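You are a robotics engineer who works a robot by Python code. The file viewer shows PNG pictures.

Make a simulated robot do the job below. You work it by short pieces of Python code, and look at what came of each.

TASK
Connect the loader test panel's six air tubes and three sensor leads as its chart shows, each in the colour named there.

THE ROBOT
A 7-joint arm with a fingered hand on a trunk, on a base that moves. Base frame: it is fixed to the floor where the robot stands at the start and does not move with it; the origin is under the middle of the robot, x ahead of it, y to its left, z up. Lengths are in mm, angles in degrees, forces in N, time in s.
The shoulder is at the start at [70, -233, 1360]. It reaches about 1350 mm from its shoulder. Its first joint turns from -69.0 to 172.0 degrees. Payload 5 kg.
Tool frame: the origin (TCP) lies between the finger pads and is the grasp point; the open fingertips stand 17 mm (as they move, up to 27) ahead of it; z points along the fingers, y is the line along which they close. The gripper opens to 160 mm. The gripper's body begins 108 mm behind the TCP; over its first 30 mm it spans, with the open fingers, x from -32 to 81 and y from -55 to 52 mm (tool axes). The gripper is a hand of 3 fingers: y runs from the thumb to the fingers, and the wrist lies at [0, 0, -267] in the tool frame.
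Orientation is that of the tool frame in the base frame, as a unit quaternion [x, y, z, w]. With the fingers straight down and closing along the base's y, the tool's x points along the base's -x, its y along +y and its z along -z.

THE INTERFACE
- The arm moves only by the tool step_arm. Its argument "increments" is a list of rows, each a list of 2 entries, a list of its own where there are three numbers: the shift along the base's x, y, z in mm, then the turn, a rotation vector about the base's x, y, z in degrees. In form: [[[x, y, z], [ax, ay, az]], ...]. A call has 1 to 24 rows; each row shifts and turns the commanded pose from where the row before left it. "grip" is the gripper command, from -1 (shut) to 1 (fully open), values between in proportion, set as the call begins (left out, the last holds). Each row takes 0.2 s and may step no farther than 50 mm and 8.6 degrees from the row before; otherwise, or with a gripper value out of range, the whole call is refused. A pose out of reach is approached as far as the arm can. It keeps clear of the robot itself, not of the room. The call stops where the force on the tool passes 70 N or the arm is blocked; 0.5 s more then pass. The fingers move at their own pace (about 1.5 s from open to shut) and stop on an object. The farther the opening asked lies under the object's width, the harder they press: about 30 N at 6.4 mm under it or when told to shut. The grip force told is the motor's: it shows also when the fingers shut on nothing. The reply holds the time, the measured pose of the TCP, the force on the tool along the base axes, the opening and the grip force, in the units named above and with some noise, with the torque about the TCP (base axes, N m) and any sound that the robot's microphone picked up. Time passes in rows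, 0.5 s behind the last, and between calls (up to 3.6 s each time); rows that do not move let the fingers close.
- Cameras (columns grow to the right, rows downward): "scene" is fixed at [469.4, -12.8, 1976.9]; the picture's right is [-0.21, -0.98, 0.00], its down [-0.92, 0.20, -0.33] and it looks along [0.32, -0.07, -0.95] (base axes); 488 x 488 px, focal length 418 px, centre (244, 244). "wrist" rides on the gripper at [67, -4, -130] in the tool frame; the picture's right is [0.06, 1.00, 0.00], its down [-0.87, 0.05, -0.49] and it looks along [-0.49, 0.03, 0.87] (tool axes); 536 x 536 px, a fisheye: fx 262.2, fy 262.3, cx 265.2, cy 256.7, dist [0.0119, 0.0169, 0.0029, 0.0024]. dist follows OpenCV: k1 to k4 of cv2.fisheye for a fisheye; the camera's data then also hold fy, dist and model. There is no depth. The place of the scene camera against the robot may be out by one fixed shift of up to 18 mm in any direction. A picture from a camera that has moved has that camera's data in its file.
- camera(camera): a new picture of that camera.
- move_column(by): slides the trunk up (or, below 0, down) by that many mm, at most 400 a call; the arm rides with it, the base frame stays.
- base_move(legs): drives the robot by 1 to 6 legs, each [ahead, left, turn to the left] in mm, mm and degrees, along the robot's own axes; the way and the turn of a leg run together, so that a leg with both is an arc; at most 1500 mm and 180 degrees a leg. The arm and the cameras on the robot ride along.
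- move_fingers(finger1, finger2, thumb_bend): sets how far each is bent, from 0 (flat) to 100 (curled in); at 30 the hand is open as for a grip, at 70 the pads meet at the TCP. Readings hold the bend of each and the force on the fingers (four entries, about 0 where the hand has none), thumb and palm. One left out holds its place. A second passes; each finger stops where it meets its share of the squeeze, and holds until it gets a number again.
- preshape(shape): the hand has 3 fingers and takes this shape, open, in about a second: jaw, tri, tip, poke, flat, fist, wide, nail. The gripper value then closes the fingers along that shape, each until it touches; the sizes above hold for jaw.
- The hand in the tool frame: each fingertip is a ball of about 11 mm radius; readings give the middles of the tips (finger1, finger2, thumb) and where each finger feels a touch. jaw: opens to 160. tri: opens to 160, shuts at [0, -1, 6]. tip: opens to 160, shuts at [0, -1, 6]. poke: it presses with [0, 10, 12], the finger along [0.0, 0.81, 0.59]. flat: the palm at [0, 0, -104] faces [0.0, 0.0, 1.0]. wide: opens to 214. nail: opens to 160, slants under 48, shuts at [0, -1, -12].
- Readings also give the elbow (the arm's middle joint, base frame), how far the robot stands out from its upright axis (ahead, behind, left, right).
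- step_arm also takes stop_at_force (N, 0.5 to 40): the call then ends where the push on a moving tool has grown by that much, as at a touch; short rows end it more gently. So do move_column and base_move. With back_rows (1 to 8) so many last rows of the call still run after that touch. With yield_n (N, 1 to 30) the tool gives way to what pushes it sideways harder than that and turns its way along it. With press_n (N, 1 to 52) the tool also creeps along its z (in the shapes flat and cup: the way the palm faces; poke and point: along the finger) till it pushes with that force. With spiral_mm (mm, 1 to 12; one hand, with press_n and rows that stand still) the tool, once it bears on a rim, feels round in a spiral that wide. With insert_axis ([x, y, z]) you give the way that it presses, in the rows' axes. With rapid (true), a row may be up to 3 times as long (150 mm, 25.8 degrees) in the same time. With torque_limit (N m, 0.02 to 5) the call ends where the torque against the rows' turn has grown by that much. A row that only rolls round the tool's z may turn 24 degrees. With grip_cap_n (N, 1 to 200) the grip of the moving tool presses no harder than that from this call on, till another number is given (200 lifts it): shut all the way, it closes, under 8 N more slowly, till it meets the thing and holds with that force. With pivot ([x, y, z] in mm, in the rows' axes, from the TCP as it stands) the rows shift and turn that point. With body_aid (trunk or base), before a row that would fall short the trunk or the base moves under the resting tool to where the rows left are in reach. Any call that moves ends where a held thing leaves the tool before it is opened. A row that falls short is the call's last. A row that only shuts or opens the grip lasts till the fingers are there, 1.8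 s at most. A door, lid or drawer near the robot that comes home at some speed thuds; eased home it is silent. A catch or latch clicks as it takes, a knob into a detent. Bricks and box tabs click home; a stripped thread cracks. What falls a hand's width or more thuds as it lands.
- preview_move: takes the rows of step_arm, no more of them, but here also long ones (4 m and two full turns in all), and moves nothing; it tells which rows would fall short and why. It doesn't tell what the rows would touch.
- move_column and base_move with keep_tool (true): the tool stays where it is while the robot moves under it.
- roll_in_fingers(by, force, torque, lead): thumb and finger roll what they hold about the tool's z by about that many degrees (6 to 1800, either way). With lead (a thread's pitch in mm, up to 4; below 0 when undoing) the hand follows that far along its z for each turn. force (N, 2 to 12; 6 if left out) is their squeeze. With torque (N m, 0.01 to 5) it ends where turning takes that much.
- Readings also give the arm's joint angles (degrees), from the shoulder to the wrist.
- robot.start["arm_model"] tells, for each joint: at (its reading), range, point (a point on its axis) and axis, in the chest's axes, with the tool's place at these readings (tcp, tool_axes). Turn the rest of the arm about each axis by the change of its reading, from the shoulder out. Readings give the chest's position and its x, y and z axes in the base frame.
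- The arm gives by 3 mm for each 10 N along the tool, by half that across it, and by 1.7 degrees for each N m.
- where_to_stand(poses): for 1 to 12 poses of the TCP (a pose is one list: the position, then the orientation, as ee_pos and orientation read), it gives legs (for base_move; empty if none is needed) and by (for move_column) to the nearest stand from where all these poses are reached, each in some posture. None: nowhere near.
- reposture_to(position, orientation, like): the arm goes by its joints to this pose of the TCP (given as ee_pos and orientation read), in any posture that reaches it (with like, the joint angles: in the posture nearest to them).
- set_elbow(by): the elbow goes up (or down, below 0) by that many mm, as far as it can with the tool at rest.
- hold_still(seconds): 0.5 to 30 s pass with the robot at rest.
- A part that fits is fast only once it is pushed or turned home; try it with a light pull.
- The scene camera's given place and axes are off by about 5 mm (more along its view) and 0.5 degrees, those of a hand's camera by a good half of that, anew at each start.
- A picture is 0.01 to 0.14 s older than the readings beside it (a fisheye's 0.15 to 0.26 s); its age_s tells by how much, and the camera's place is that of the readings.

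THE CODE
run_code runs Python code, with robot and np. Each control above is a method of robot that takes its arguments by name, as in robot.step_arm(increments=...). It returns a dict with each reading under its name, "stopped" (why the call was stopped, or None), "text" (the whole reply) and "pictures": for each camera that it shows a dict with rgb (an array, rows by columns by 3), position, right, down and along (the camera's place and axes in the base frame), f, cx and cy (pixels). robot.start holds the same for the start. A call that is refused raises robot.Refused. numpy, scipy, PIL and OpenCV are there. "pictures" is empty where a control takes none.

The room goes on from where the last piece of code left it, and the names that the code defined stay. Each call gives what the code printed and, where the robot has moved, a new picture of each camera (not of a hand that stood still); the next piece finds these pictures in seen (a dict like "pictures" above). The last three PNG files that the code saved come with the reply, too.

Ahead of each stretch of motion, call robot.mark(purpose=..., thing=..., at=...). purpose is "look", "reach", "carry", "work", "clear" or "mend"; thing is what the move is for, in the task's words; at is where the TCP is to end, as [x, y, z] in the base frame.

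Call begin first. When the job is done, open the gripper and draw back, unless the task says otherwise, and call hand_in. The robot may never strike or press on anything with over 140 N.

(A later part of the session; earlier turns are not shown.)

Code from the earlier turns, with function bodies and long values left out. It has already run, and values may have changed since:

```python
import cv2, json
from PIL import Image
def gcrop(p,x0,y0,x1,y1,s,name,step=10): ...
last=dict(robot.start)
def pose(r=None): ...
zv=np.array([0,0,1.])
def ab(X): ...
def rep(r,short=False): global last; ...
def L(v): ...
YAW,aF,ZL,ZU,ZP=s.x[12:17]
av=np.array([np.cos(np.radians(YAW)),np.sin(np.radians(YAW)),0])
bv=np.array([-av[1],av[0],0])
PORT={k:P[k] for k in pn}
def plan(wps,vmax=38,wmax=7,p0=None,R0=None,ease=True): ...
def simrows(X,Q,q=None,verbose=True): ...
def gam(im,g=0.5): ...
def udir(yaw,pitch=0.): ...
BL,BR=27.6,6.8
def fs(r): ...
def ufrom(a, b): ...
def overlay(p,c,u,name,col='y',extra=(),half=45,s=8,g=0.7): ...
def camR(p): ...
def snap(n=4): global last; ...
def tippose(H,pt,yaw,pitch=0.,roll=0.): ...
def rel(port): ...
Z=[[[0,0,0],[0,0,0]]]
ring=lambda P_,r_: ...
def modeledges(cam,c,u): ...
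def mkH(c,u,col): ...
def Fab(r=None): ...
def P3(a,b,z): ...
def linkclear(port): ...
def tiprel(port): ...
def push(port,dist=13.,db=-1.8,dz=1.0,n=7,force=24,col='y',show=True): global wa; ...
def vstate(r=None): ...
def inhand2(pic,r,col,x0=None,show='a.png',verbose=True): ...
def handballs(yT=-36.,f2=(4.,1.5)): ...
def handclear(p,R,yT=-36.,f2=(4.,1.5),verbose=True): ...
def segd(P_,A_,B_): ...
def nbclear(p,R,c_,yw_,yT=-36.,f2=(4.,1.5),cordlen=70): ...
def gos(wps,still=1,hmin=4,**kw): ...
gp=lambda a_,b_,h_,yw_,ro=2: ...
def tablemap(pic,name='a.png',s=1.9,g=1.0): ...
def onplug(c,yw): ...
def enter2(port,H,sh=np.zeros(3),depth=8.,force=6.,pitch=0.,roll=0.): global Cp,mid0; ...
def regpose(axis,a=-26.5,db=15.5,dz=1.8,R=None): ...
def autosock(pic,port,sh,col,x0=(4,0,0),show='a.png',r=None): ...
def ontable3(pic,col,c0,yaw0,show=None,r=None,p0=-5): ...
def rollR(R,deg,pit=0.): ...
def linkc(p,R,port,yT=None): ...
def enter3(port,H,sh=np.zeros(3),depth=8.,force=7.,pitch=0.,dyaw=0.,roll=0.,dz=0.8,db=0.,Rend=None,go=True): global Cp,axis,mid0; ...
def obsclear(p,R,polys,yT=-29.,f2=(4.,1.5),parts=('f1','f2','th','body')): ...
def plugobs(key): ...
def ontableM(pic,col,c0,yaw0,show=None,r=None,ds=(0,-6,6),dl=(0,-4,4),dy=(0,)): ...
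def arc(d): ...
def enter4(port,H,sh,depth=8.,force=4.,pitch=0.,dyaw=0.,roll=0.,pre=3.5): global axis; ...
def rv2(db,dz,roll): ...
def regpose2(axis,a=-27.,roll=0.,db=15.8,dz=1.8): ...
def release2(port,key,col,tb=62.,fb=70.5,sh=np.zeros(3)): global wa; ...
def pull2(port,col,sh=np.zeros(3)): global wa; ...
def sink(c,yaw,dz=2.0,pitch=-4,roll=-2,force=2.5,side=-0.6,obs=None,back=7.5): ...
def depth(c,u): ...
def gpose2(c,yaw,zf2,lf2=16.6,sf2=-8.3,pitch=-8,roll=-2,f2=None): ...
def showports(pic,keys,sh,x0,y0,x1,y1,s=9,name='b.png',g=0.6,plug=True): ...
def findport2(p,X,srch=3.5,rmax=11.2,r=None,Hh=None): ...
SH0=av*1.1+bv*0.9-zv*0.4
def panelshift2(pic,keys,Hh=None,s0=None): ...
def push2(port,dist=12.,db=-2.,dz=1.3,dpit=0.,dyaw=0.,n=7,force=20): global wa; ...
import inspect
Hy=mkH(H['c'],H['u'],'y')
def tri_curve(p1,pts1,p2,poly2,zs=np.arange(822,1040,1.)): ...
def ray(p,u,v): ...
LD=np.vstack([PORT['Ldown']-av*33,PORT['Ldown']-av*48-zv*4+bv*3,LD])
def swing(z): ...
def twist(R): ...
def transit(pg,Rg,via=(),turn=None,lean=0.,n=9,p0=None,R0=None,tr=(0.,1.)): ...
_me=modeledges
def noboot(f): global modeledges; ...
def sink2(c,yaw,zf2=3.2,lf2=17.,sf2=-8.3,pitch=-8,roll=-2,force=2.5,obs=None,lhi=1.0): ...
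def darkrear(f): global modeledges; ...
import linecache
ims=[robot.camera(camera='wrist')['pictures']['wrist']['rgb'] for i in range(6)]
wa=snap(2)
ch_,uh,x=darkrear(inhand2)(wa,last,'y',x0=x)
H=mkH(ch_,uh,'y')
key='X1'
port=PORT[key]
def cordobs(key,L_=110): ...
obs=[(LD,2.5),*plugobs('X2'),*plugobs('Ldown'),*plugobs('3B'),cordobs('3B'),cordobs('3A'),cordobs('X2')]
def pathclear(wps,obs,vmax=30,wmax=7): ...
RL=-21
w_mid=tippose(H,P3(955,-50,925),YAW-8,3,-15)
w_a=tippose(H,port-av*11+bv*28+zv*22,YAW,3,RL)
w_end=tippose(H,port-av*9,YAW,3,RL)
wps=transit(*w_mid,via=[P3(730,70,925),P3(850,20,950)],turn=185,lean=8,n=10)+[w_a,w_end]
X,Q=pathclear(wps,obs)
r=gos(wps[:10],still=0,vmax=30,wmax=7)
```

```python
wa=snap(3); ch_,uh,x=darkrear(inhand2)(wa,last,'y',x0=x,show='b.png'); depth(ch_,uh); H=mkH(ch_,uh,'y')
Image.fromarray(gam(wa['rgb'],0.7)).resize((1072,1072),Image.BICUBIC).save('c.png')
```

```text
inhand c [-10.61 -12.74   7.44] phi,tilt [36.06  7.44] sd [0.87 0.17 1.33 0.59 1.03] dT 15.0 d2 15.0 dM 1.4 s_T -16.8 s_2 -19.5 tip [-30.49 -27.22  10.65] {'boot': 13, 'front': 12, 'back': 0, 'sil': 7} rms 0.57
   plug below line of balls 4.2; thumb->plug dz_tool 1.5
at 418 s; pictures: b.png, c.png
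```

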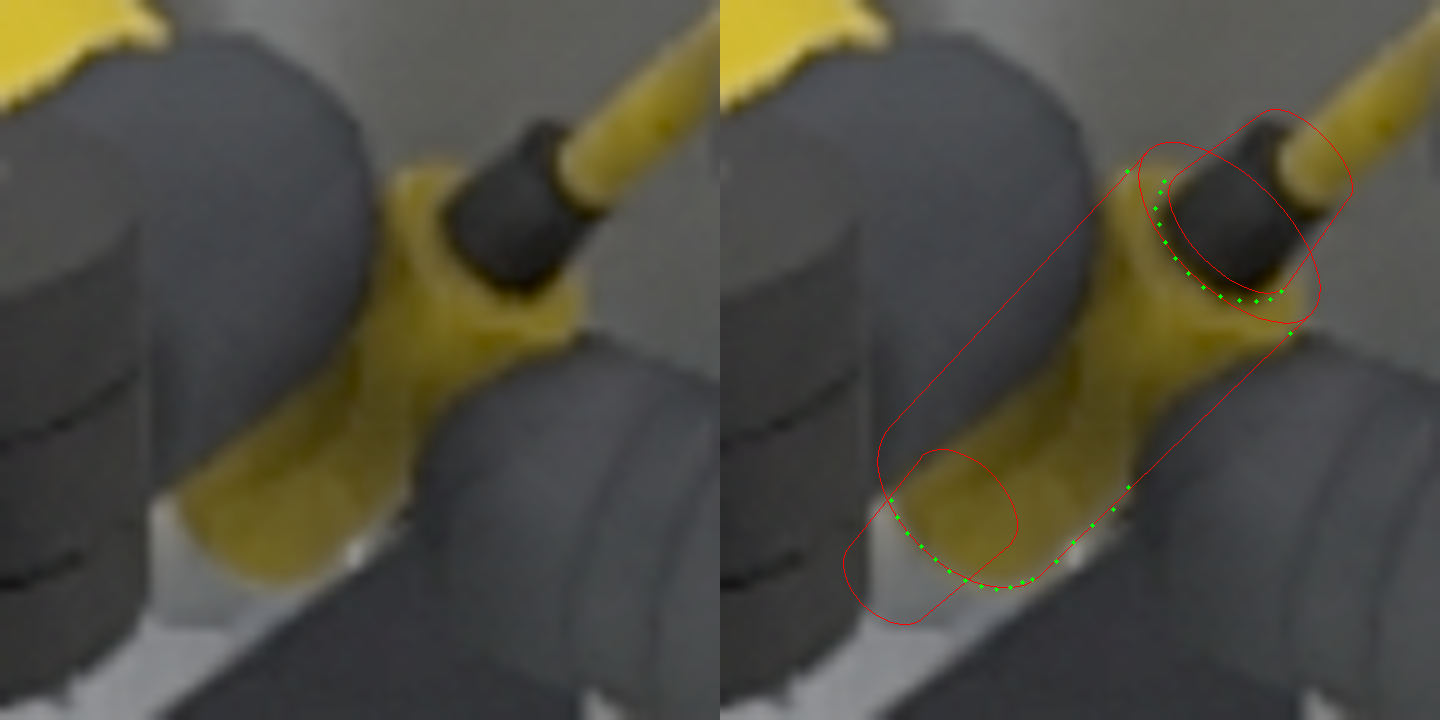

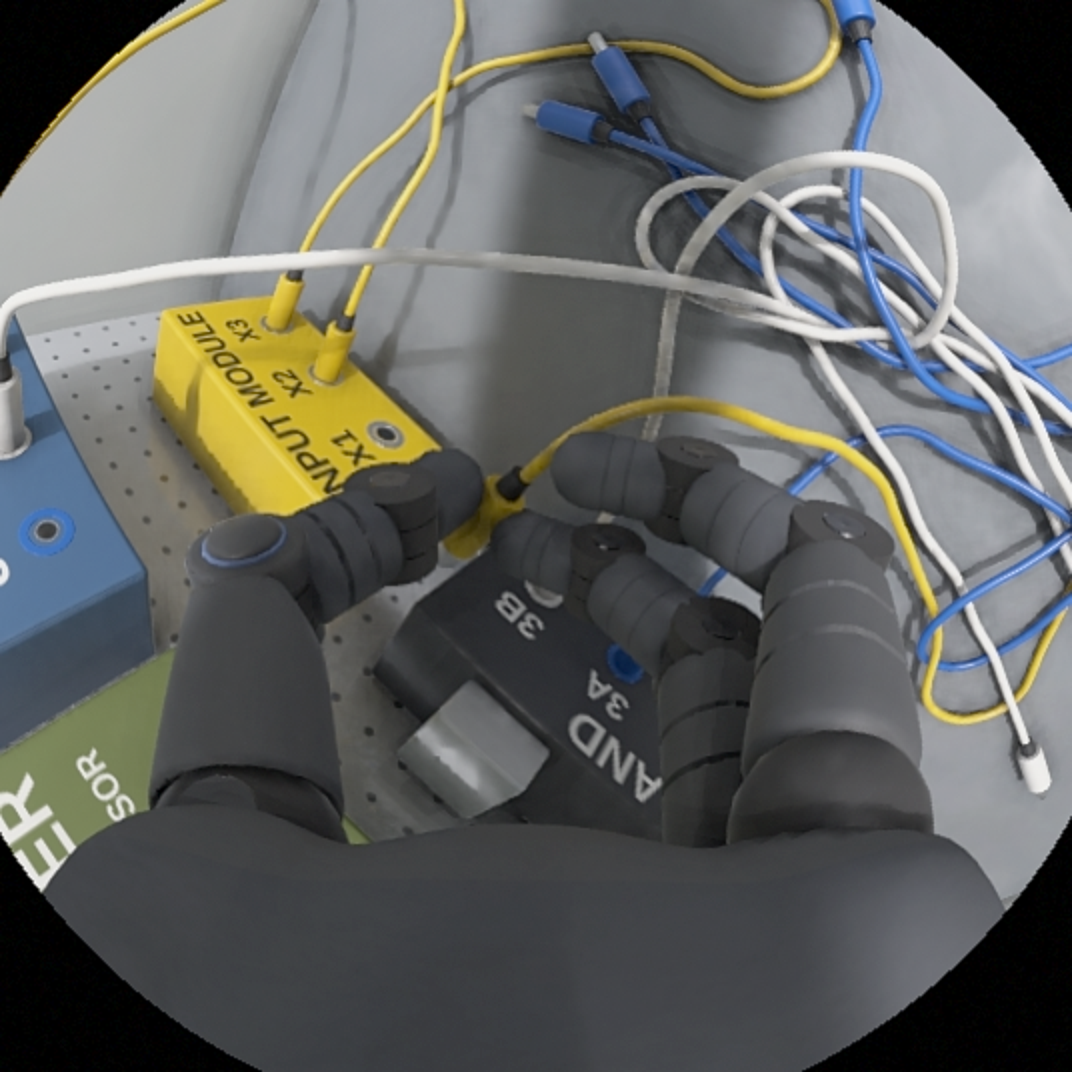

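```python
ch_,uh,x=inhand2(wa,last,'y',x0=x,show='b.png'); depth(ch_,uh); H=mkH(ch_,uh,'y')
sh=panelshift2(wa,['X1','Lup']); print(SH0@av,SH0@bv,SH0[2])
wps=[tippose(H,port+sh-av*11+bv*28+zv*22,YAW,3,RL),tippose(H,port+sh-av*9,YAW,3,RL)]
X,Q=pathclear(wps,obs,20,5)
r=gos(wps,still=2,vmax=20,wmax=5); fs(r); vstate(); Fab()
wa=snap(3); ch_,uh,x=inhand2(wa,last,'y',x0=x,show='a.png'); depth(ch_,uh); H=mkH(ch_,uh,'y'); rel(port+sh)
```

```text
inhand c [-12.86 -13.29  10.36] phi,tilt [34.45 10.58] sd [0.61 0.12 0.98 0.42 0.75] dT 16.1 d2 15.5 dM 3.8 s_T -19.9 s_2 -22.2 tip [-32.96 -27.08  14.91] {'boot': 17, 'front': 12, 'back': 6, 'sil': 6} rms 0.24
   plug below line of balls 6.5; thumb->plug dz_tool 3.6
      X1 [ 1.9 -0.5] cost 0.03 vis 1.00
   panel shift a,b,z [ 1.4  2.5 -1.2] cost 1.7
1.1000000000000003 0.8999999999999999 -0.4
   obs min [ 3.  22.6 21.9 72.2 74.8 32.4 28.2 15.9 44.6 23.4] at [7 7 7 6 7 3 4 6 3 7] box 17.7 rows 7
sim end q [ 60.   8. -47.  24. -33. -73. -64.] min margin 22 min clear 50 rows 7
sim end q [ 60.   8. -47.  24. -33. -73. -64.] min margin 22 min clear 50 rows 7
   hand clear start 28 min 18 end 18
ee_pos [894.1, -249.5, 875.2] | contact_force [1.5, 1.3, -0.1] | moment [-0.01, 0.01, -0.02] | opening 30.1 | grip_force 6.6 | joint angles [59.1, 8.3, -47.1, 26.6, -34.5, -74.8, -62.6] | elbow [382.8, -212.9, 1276.2]  
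     ['mean force: [-0.28, 0.08, 0.06]', 'touch: [-, [-10.0, -4.9, 5.7], [-4.7, -16.2, 7.2]]', "joints allow a turn about the tool's z of: [310.0, -120.0]"]
   tips [[15.0, 16.7, -9.3], [-14.6, 0.9, 0.0], [0.4, -23.2, 5.6]] [72.0, 74.0, 65.0] ff [0.0, 6.6, 0.0, 0.0, 6.0, 0.1] dist 28.9
   dist 28.9  f2 touch offset [ 4.6 -5.8  5.7] 9.3  thumb offset [-5.1  7.   1.6]
   F mean a,b,z [-0.3  0.   0.1] now [ 1.3  1.5 -0.1]
inhand c [-12.36 -13.89   7.74] phi,tilt [36.33  4.17] sd [0.63 0.13 1.05 0.53 1.14] dT 15.2 d2 15.1 dM 0.9 s_T -18.7 s_2 -21.3 tip [-32.28 -28.55   9.55] {'boot': 17, 'front': 4, 'back': 6, 'sil': 5} rms 0.36
   plug below line of balls 4.6; thumb->plug dz_tool 1.8
   tip rel. port: along -10.0 left -0.7 up 5.5 | yaw 1.6 pitch 9.5
at 420 s; pictures: scene, wrist, b.png, a.png
```

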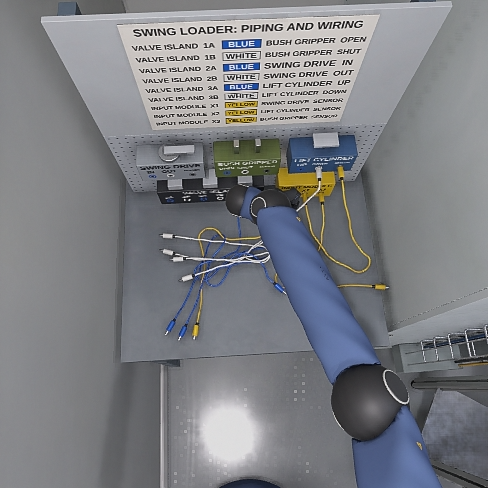

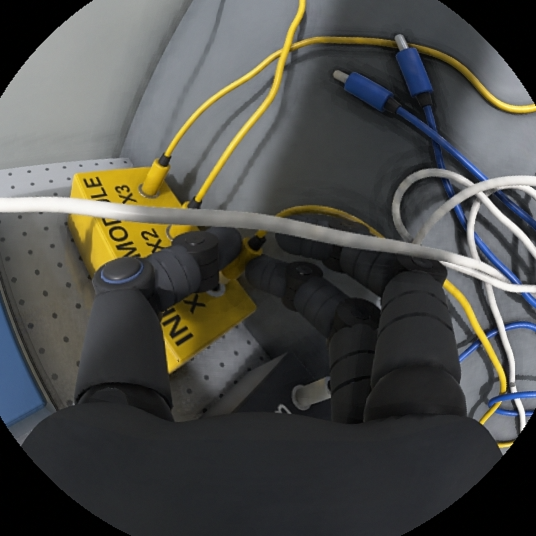

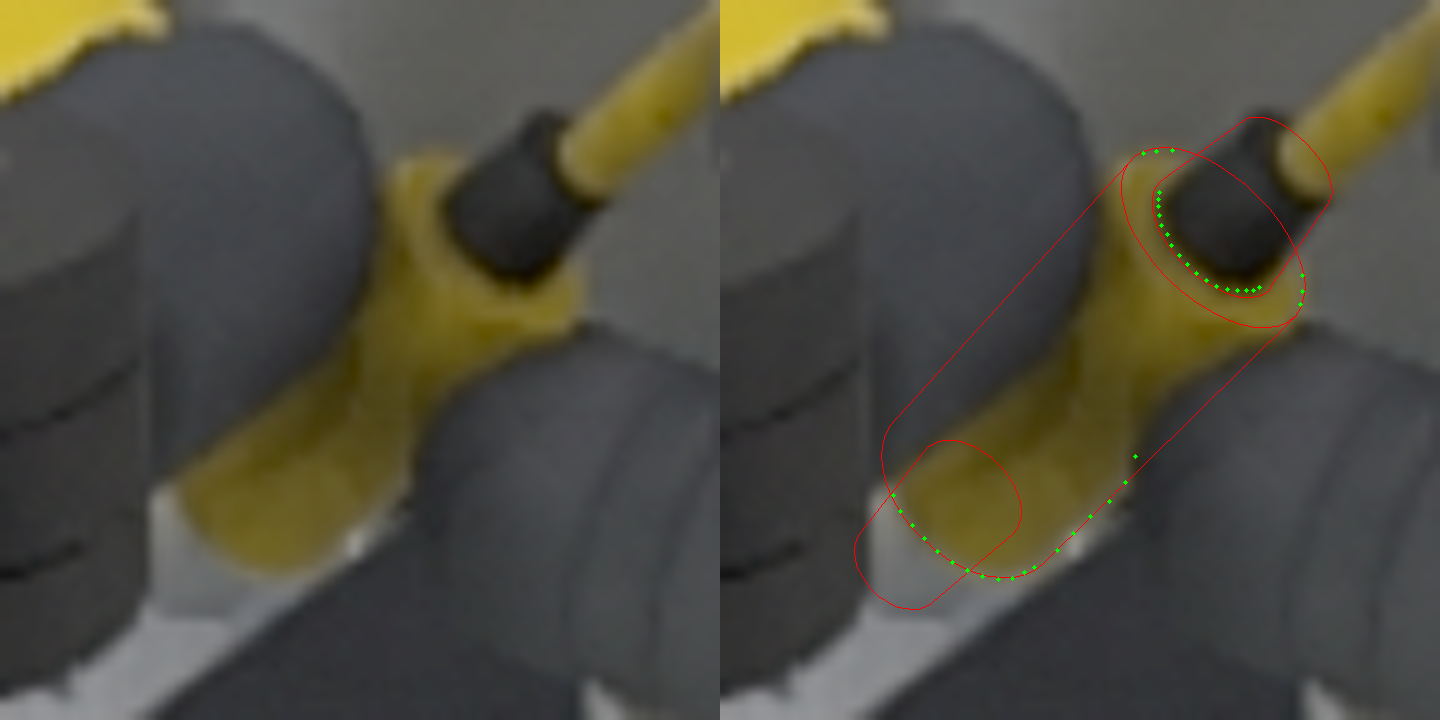

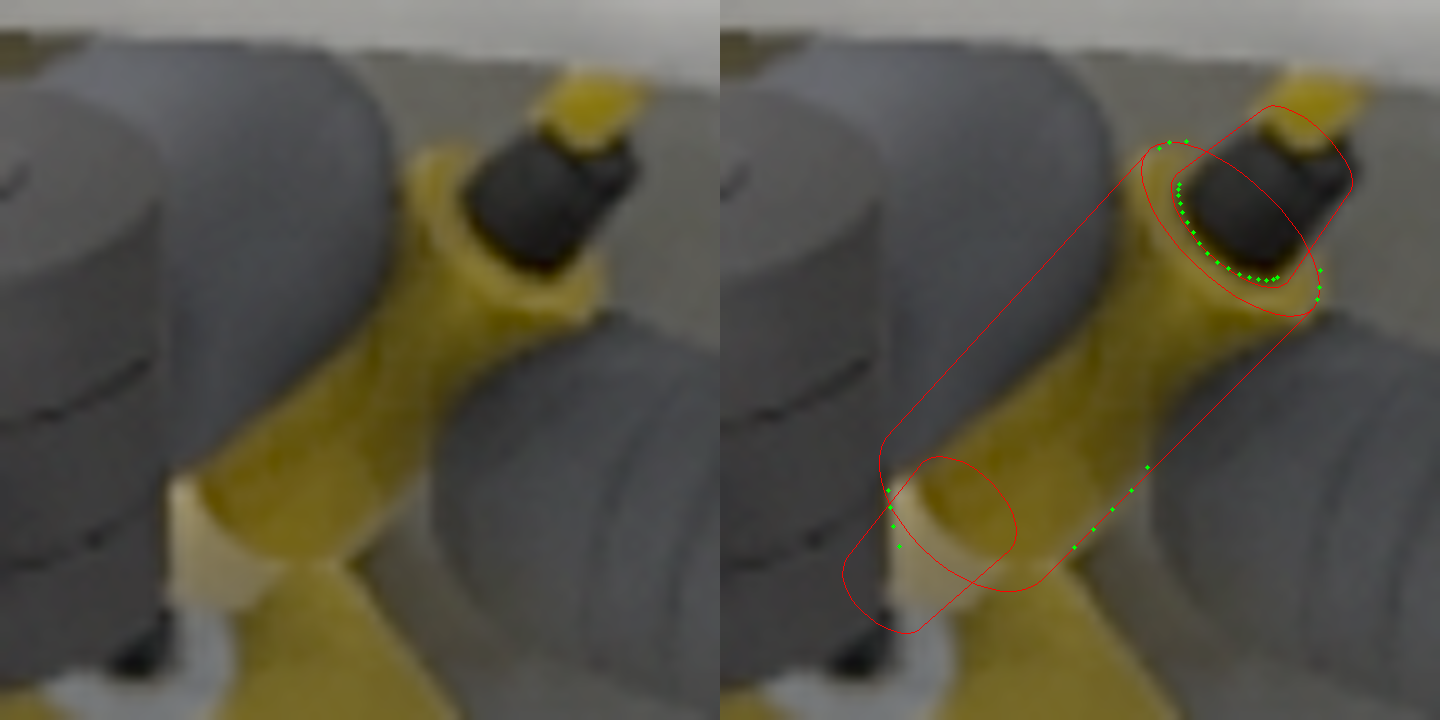

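```python
x=np.array([-12.86+0.35,-13.29+0.04,10.36-0.6,34.45,10.58]); ch_,uh=x[:3],ufrom(*x[3:5]); H=mkH(ch_,uh,'y')
p,R=pose(); rel(port+sh)
overlay(wa,p+R@ch_,R@uh,'a.png','y',extra=[ring(port+sh,9.6),ring(port+sh,4.2)],half=40,s=9,g=0.55)
uv,d,cst,fr=findport2(wa,port+sh,Hh=H); print(uv,d,cst,fr)
```

```text
tip rel. port: along -9.4 left -2.0 up 0.7 | yaw -0.1 pitch 3.1
[214.42 286.86] [-1.4  0.6] 0.1729759542172353 0.46911764705882353
at 420 s; pictures: a.png
```

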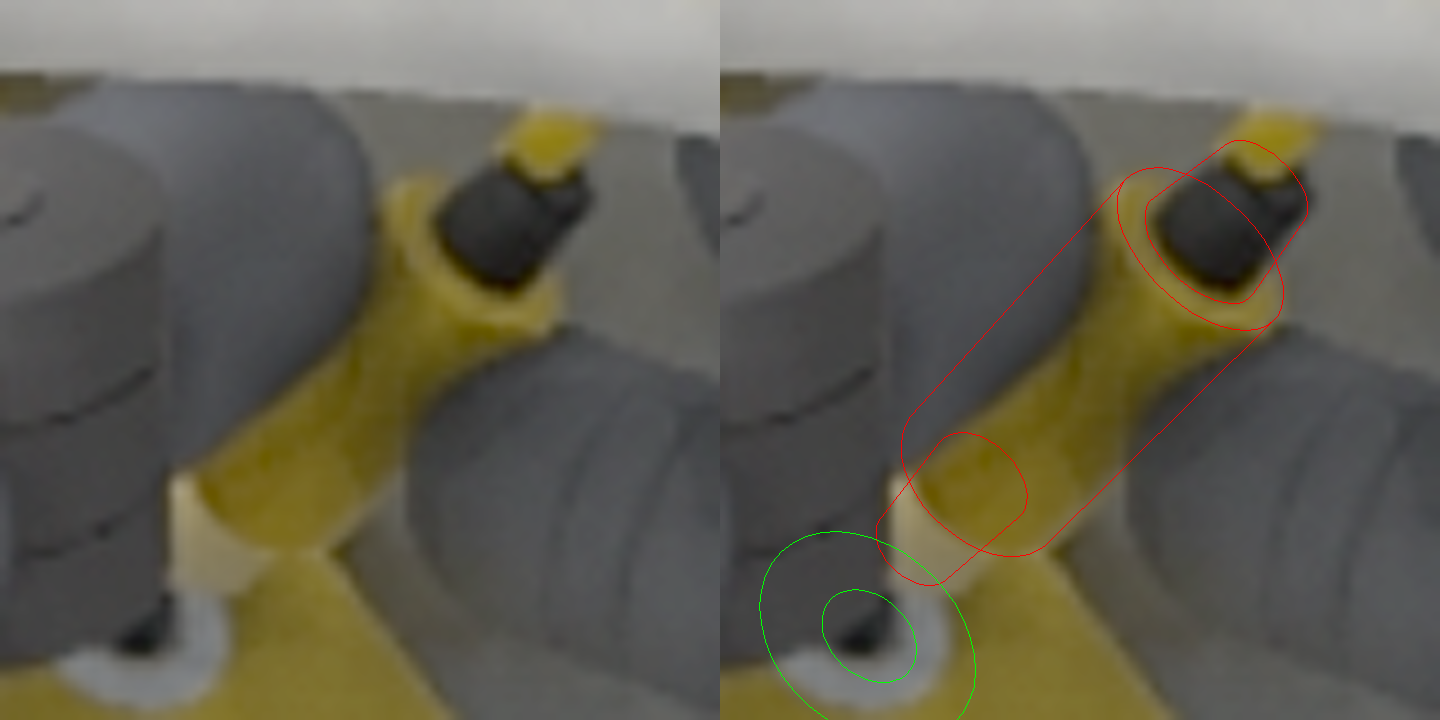

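```python
sh=sh-bv*1.4+zv*0.6
robot.mark(purpose='work',thing='yellow plug into X1',at=L(tippose(H,port+sh+av*11,YAW,3,RL)[0]))
r=enter4(port,H,sh,depth=8,pitch=2.5,roll=RL,force=4)
wa=snap(3); rel(port+sh); tiprel(port+sh); p,R=pose(); print('link',linkclear(port))
overlay(wa,p+R@ch_,R@uh,'a.png','y',extra=[ring(port+sh,9.6),ring(port+sh,4.2)],half=40,s=9,g=0.55)
```

```text
box 0.2 link 5.1 rows 2+6
ee_pos [910.0, -250.5, 873.8] | contact_force [-0.7, -0.3, -0.5] | moment [-0.01, -0.03, -0.02] | opening 32.0 | grip_force 2.0 | joint angles [61.8, 4.6, -46.4, 17.2, -25.3, -71.4, -72.4] | elbow [401.5, -180.6, 1293.9] | STOP stopped in row 9: the force on the tool changed by as much as was asked; the commanded pose now lies on the row's line, as far along as the tool got
     ['touch: [-, [-8.9, -2.8, 9.4], [-6.2, -16.8, 8.4]]', "joints allow a turn about the tool's z of: [290.0, -100.0]", "stopped in row 9: the force on the tool changed by as much as was asked; the commanded pose now lies on the row's line, as far along as the tool got"]
   tips [[15.0, 16.7, -9.3], [-14.6, 2.0, 0.6], [0.2, -26.3, 5.0]] [72.0, 74.0, 64.0] ff [0.0, 2.3, 0.0, 0.0, 2.0, 0.0] dist 32.2
   F mean a,b,z [-0.6 -0.4 -0.5] now [-0.6 -0.4 -0.5]
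   dist 32.2  f2 touch offset [ 5.7 -4.8  8.8] 11.5  thumb offset [-6.4  9.5  3.4]
   tip rel. port: along 6.3 left 0.8 up -1.3 | yaw -0.2 pitch 2.3
    f2 [-26.8  16.7  -3.2] th [-23.  -12.3  10.4] touch-f2 [-27.    5.9  -7.2] touch-th [-22.   -4.2   1.6]
link 5.5800481094925365
at 422 s; pictures: scene, wrist, a.png
```

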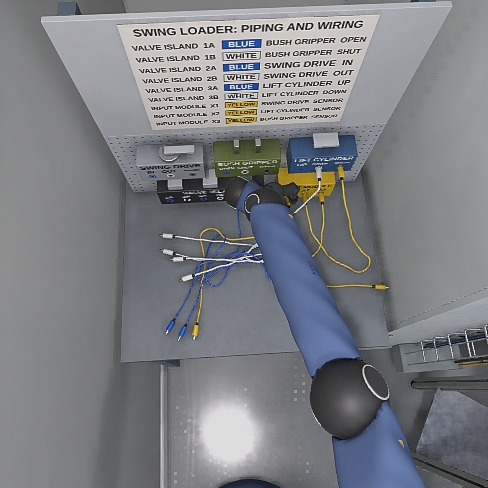

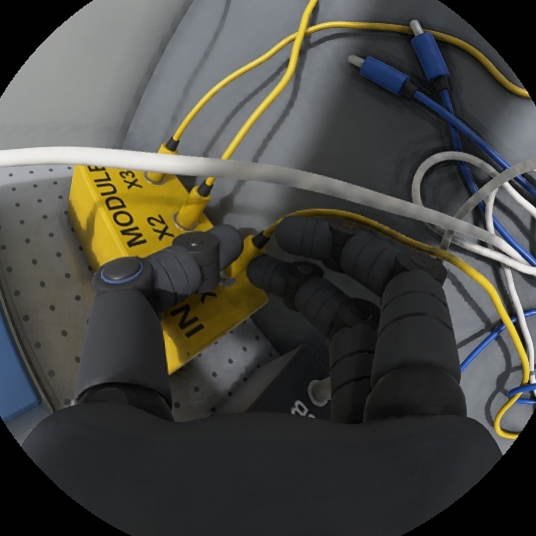

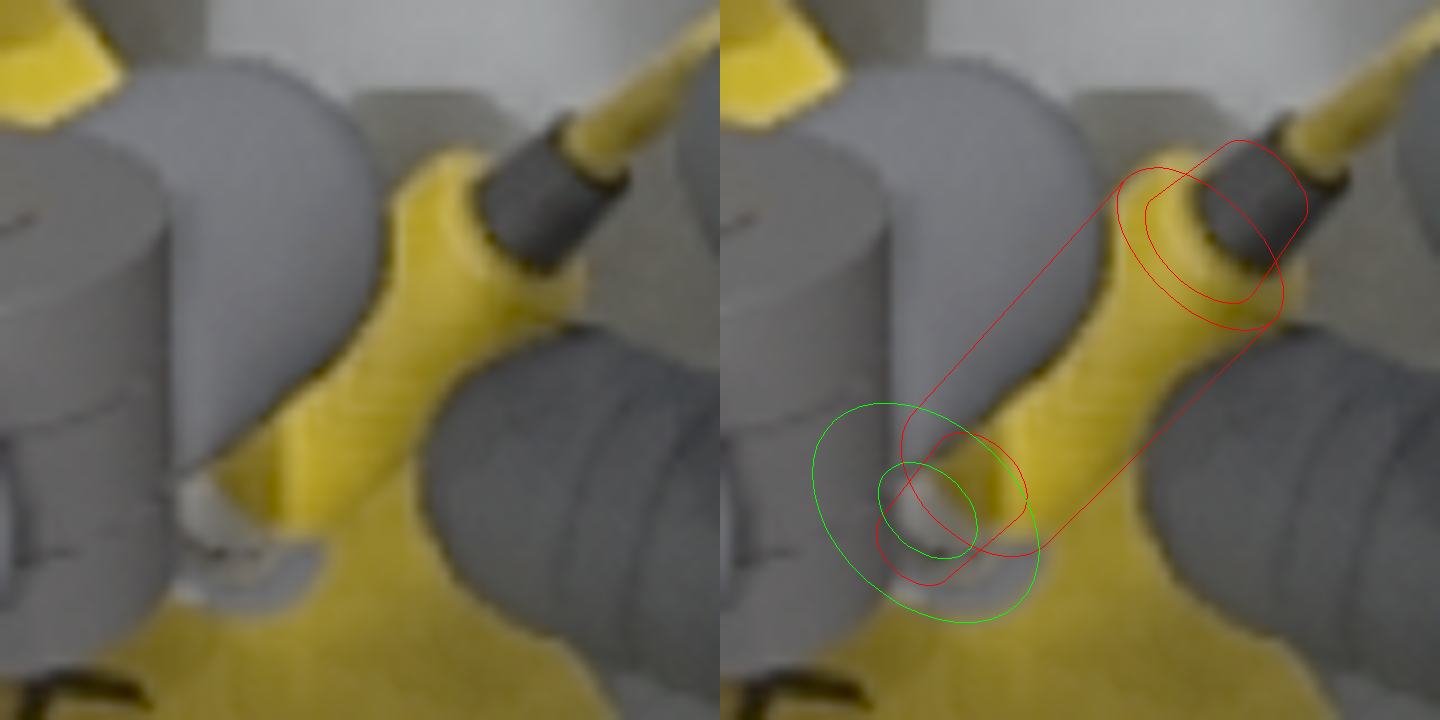

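```python
def sub(f,kinds):
    def g(*a,**k):
        global modeledges
        modeledges=lambda cam,c,u:[e for e in _me(cam,c,u) if e[0] in kinds]
        try: return f(*a,**k)
        finally: modeledges=_me
    return g
xs=sub(autosock,('boot','back'))(wa,port,sh,'y',x0=(7,0,0),show='a.png')
overlay(wa,port+sh-av*(BL/2+xs[0]),udir(YAW+xs[1],xs[2]),'b.png','y',extra=[ring(port+sh,9.6),ring(port+sh-av*2,7.5),ring(port+sh-av*2,4.2)],half=40,s=9,g=0.55)
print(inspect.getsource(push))
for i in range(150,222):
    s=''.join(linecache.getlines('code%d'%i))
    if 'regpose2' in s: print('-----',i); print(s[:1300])
```

```text
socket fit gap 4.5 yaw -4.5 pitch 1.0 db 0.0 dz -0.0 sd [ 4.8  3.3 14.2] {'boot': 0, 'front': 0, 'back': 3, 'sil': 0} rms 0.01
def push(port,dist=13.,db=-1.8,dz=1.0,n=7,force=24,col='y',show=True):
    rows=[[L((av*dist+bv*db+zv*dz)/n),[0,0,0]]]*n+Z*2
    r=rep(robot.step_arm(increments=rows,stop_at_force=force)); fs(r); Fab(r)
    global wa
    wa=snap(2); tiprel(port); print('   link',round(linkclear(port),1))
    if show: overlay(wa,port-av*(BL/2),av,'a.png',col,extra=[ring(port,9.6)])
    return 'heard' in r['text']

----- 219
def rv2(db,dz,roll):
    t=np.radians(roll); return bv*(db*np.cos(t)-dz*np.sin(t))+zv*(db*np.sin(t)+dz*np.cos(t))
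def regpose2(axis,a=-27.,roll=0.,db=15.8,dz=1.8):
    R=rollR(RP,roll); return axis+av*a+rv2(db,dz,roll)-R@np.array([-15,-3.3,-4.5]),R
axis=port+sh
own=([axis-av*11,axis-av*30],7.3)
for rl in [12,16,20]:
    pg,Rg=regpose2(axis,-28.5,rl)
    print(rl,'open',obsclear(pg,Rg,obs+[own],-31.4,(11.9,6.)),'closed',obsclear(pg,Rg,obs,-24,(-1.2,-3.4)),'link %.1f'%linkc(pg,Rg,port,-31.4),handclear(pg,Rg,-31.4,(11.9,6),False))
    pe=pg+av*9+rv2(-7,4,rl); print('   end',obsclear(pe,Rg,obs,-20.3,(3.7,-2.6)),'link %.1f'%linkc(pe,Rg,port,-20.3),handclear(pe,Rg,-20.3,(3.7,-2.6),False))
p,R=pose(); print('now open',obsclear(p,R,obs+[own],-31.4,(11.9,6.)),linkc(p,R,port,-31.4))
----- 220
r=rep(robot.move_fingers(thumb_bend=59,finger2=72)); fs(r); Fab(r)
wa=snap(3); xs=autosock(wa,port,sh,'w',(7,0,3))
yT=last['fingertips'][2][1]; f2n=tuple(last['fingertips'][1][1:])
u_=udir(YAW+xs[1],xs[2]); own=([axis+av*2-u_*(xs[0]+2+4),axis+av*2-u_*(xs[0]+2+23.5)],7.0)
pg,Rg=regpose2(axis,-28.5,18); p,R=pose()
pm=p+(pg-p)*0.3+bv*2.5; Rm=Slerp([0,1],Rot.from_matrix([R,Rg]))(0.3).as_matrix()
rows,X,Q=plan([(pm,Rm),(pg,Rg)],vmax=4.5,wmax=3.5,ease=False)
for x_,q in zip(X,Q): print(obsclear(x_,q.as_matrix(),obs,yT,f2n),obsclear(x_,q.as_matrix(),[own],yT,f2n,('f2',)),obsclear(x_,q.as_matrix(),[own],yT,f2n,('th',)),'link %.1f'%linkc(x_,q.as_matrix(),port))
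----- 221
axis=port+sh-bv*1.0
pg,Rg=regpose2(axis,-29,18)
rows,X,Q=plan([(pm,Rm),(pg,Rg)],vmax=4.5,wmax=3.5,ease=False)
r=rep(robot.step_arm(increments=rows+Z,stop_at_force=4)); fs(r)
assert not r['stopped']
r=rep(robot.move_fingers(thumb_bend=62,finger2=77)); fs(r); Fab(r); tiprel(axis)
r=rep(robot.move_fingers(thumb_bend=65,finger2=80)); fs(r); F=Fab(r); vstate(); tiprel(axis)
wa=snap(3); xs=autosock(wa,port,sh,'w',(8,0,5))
at 422 s; pictures: a.png, b.png
```

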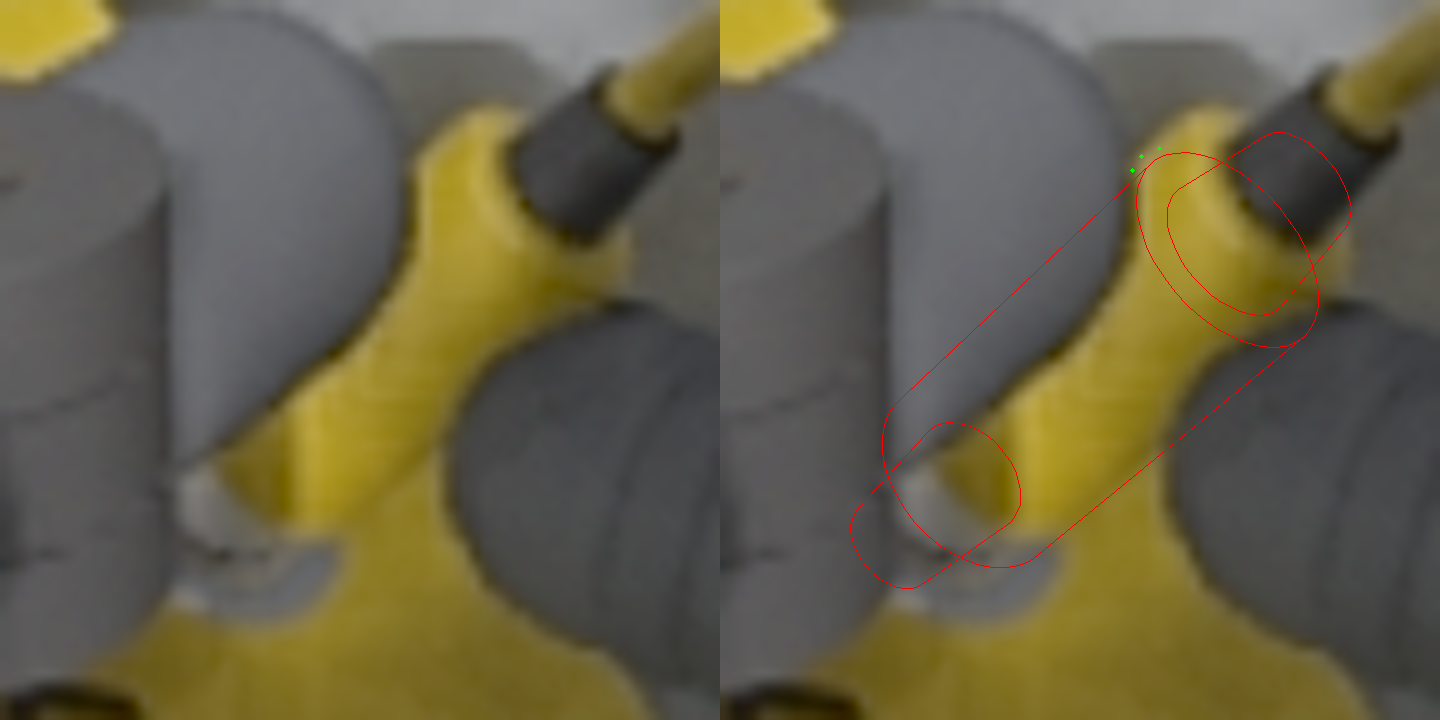

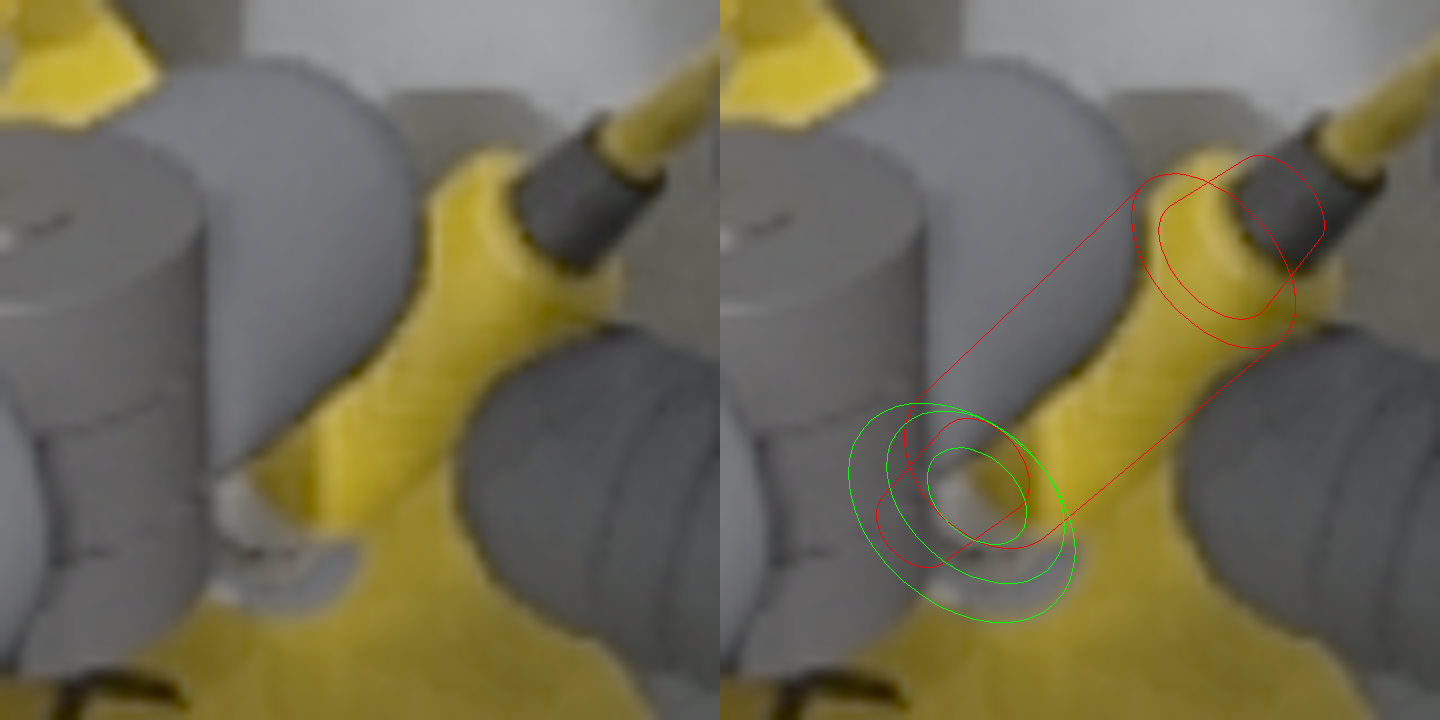

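```python
wa=snap(8)
uv,d,cst,fr=findport2(wa,port+sh,Hh=dict(c=ch_-uh*4,u=uh)); print(d,cst,fr)
xs=sub(autosock,('boot','back'))(wa,port,sh,'y',x0=(9,-3,0),show='a.png')
gcrop(dict(rgb=gam(wa['rgb'],0.6)),205,255,255,300,22,'b.png',step=5)
ch2,uh2,x2=sub(inhand2,('boot','back','sil'))(wa,last,'y',x0=np.r_[ch_-uh*3.5,x[3:5]],show='c.png')
```

```text
None 9 0.09705882352941177
   socket fit gap 5.9 yaw -1.4 pitch 9.5 db 0.0 dz -0.0 sd [0.5 0.7 1.3] {'boot': 17, 'front': 0, 'back': 6, 'sil': 0} rms 0.15
inhand c [-11.36 -12.23  10.02] phi,tilt [39.02  4.8 ] sd [1.08 0.24 2.3  1.07 1.79] dT 18.9 d2 15.8 dM 0.9 s_T -14.3 s_2 -21.0 tip [-30.56 -27.79  12.09] {'boot': 17, 'front': 0, 'back': 6, 'sil': 7} rms 0.38
at 422 s; pictures: a.png, b.png, c.png
```

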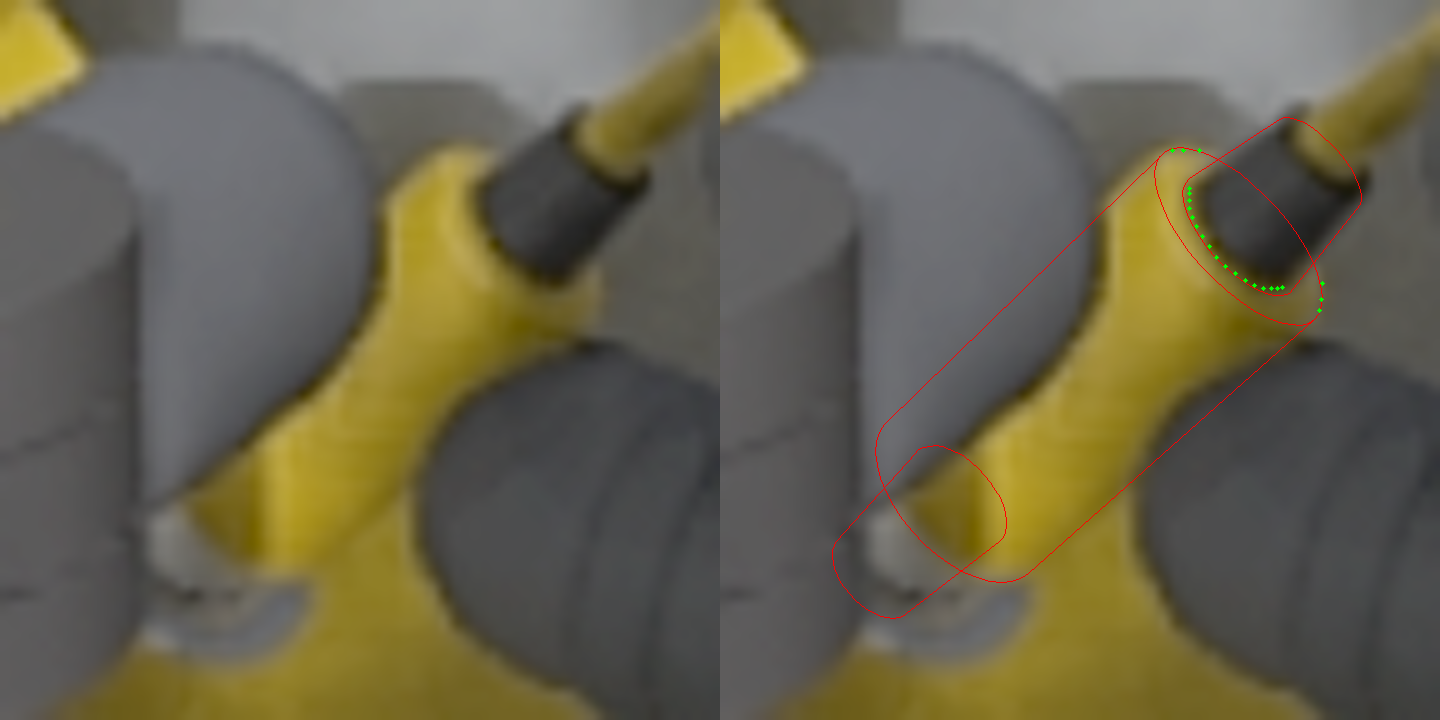

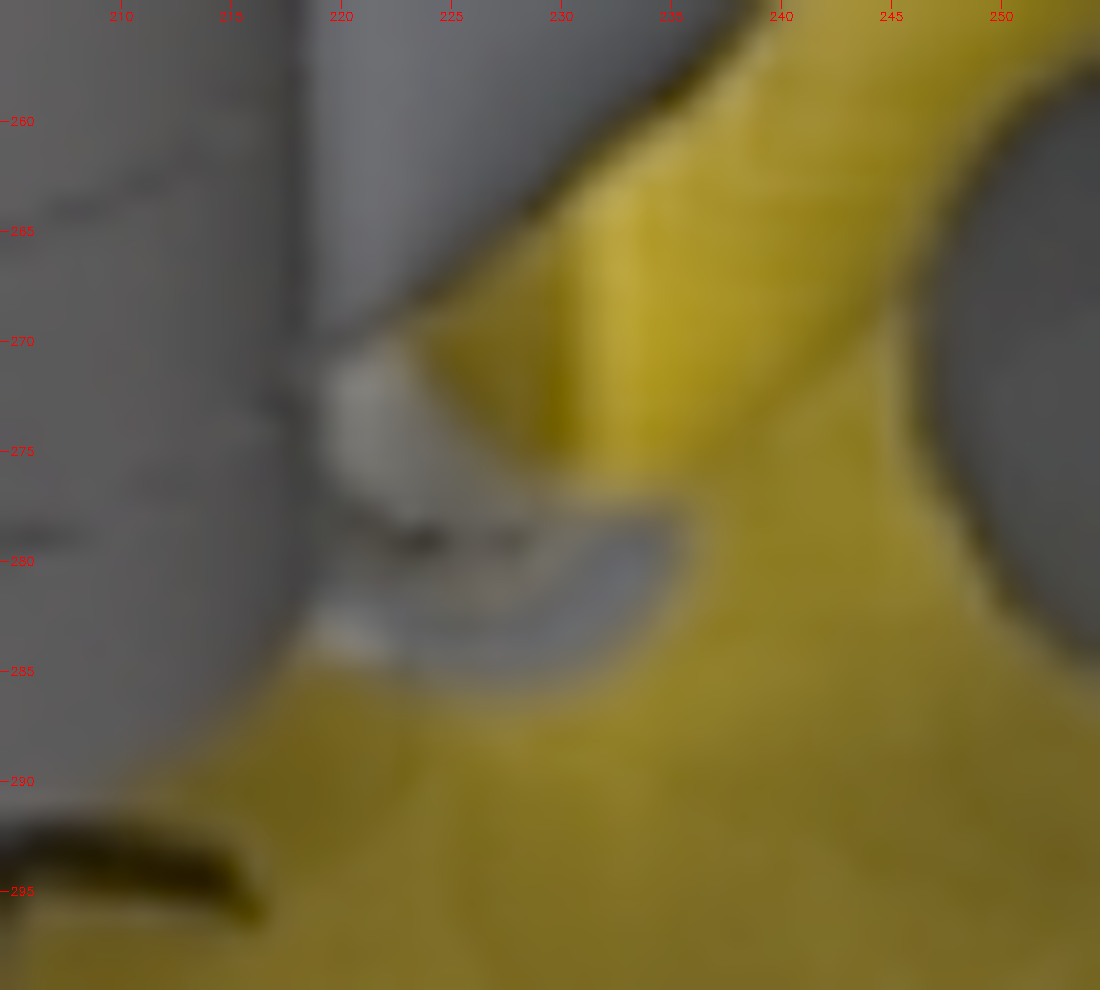

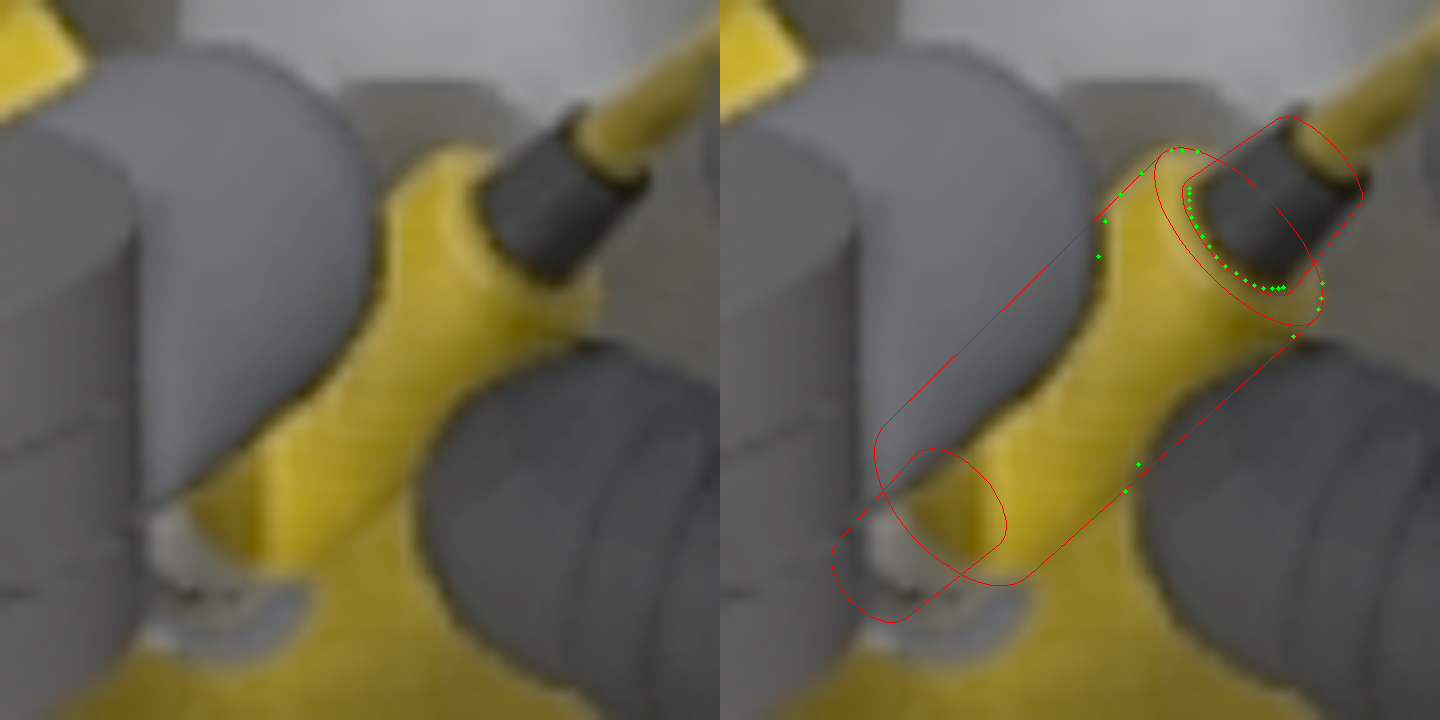

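```python
r=rep(robot.step_arm(increments=[[L(zv*1.6),[0,0,0]],[L(zv*1.5+av*0.7),[0,0,0]],[L(av*1.5),[0,0,0]]]+Z,stop_at_force=3)); fs(r); vstate(); Fab()
wa=snap(4); tiprel(port+sh); print('link',linkclear(port))
xs=sub(autosock,('boot','back'))(wa,port,sh,'y',x0=(6,-1,4),show='a.png')
```

```text
ee_pos [912.8, -252.9, 876.4] | contact_force [-1.2, -1.3, -0.1] | moment [-0.01, -0.01, -0.05] | opening 30.1 | grip_force 7.0 | joint angles [61.0, 4.9, -44.8, 18.8, -22.1, -72.8, -75.9] | elbow [396.8, -178.7, 1291.6]  
     ['touch: [-, [-9.1, -3.0, 9.7], [-4.4, -15.5, 7.4]]', "joints allow a turn about the tool's z of: [290.0, -100.0]"]
   tips [[14.5, 17.3, -9.3], [-14.6, 2.0, 0.6], [-0.5, -22.5, 4.7]] [71.0, 74.0, 65.0] ff [0.0, 6.8, 0.0, 0.1, 7.6, 0.0] dist 28.6
   dist 28.6  f2 touch offset [ 5.5 -5.   9.1] 11.7  thumb offset [-3.9  7.   2.7]
   F mean a,b,z [-1.  -1.5 -0.1] now [-1.  -1.5 -0.1]
    f2 [-26.2  15.9   0.4] th [-23.9 -10.1  12.1] touch-f2 [-26.1   4.9  -3.7] touch-th [-23.8  -4.7   5.6]
link 6.266548477821994
   socket fit gap 6.0 yaw 1.7 pitch 4.0 db -0.0 dz -0.0 sd [0.6 0.7 1.4] {'boot': 17, 'front': 0, 'back': 6, 'sil': 0} rms 0.17
at 424 s; pictures: scene, wrist, a.png
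```

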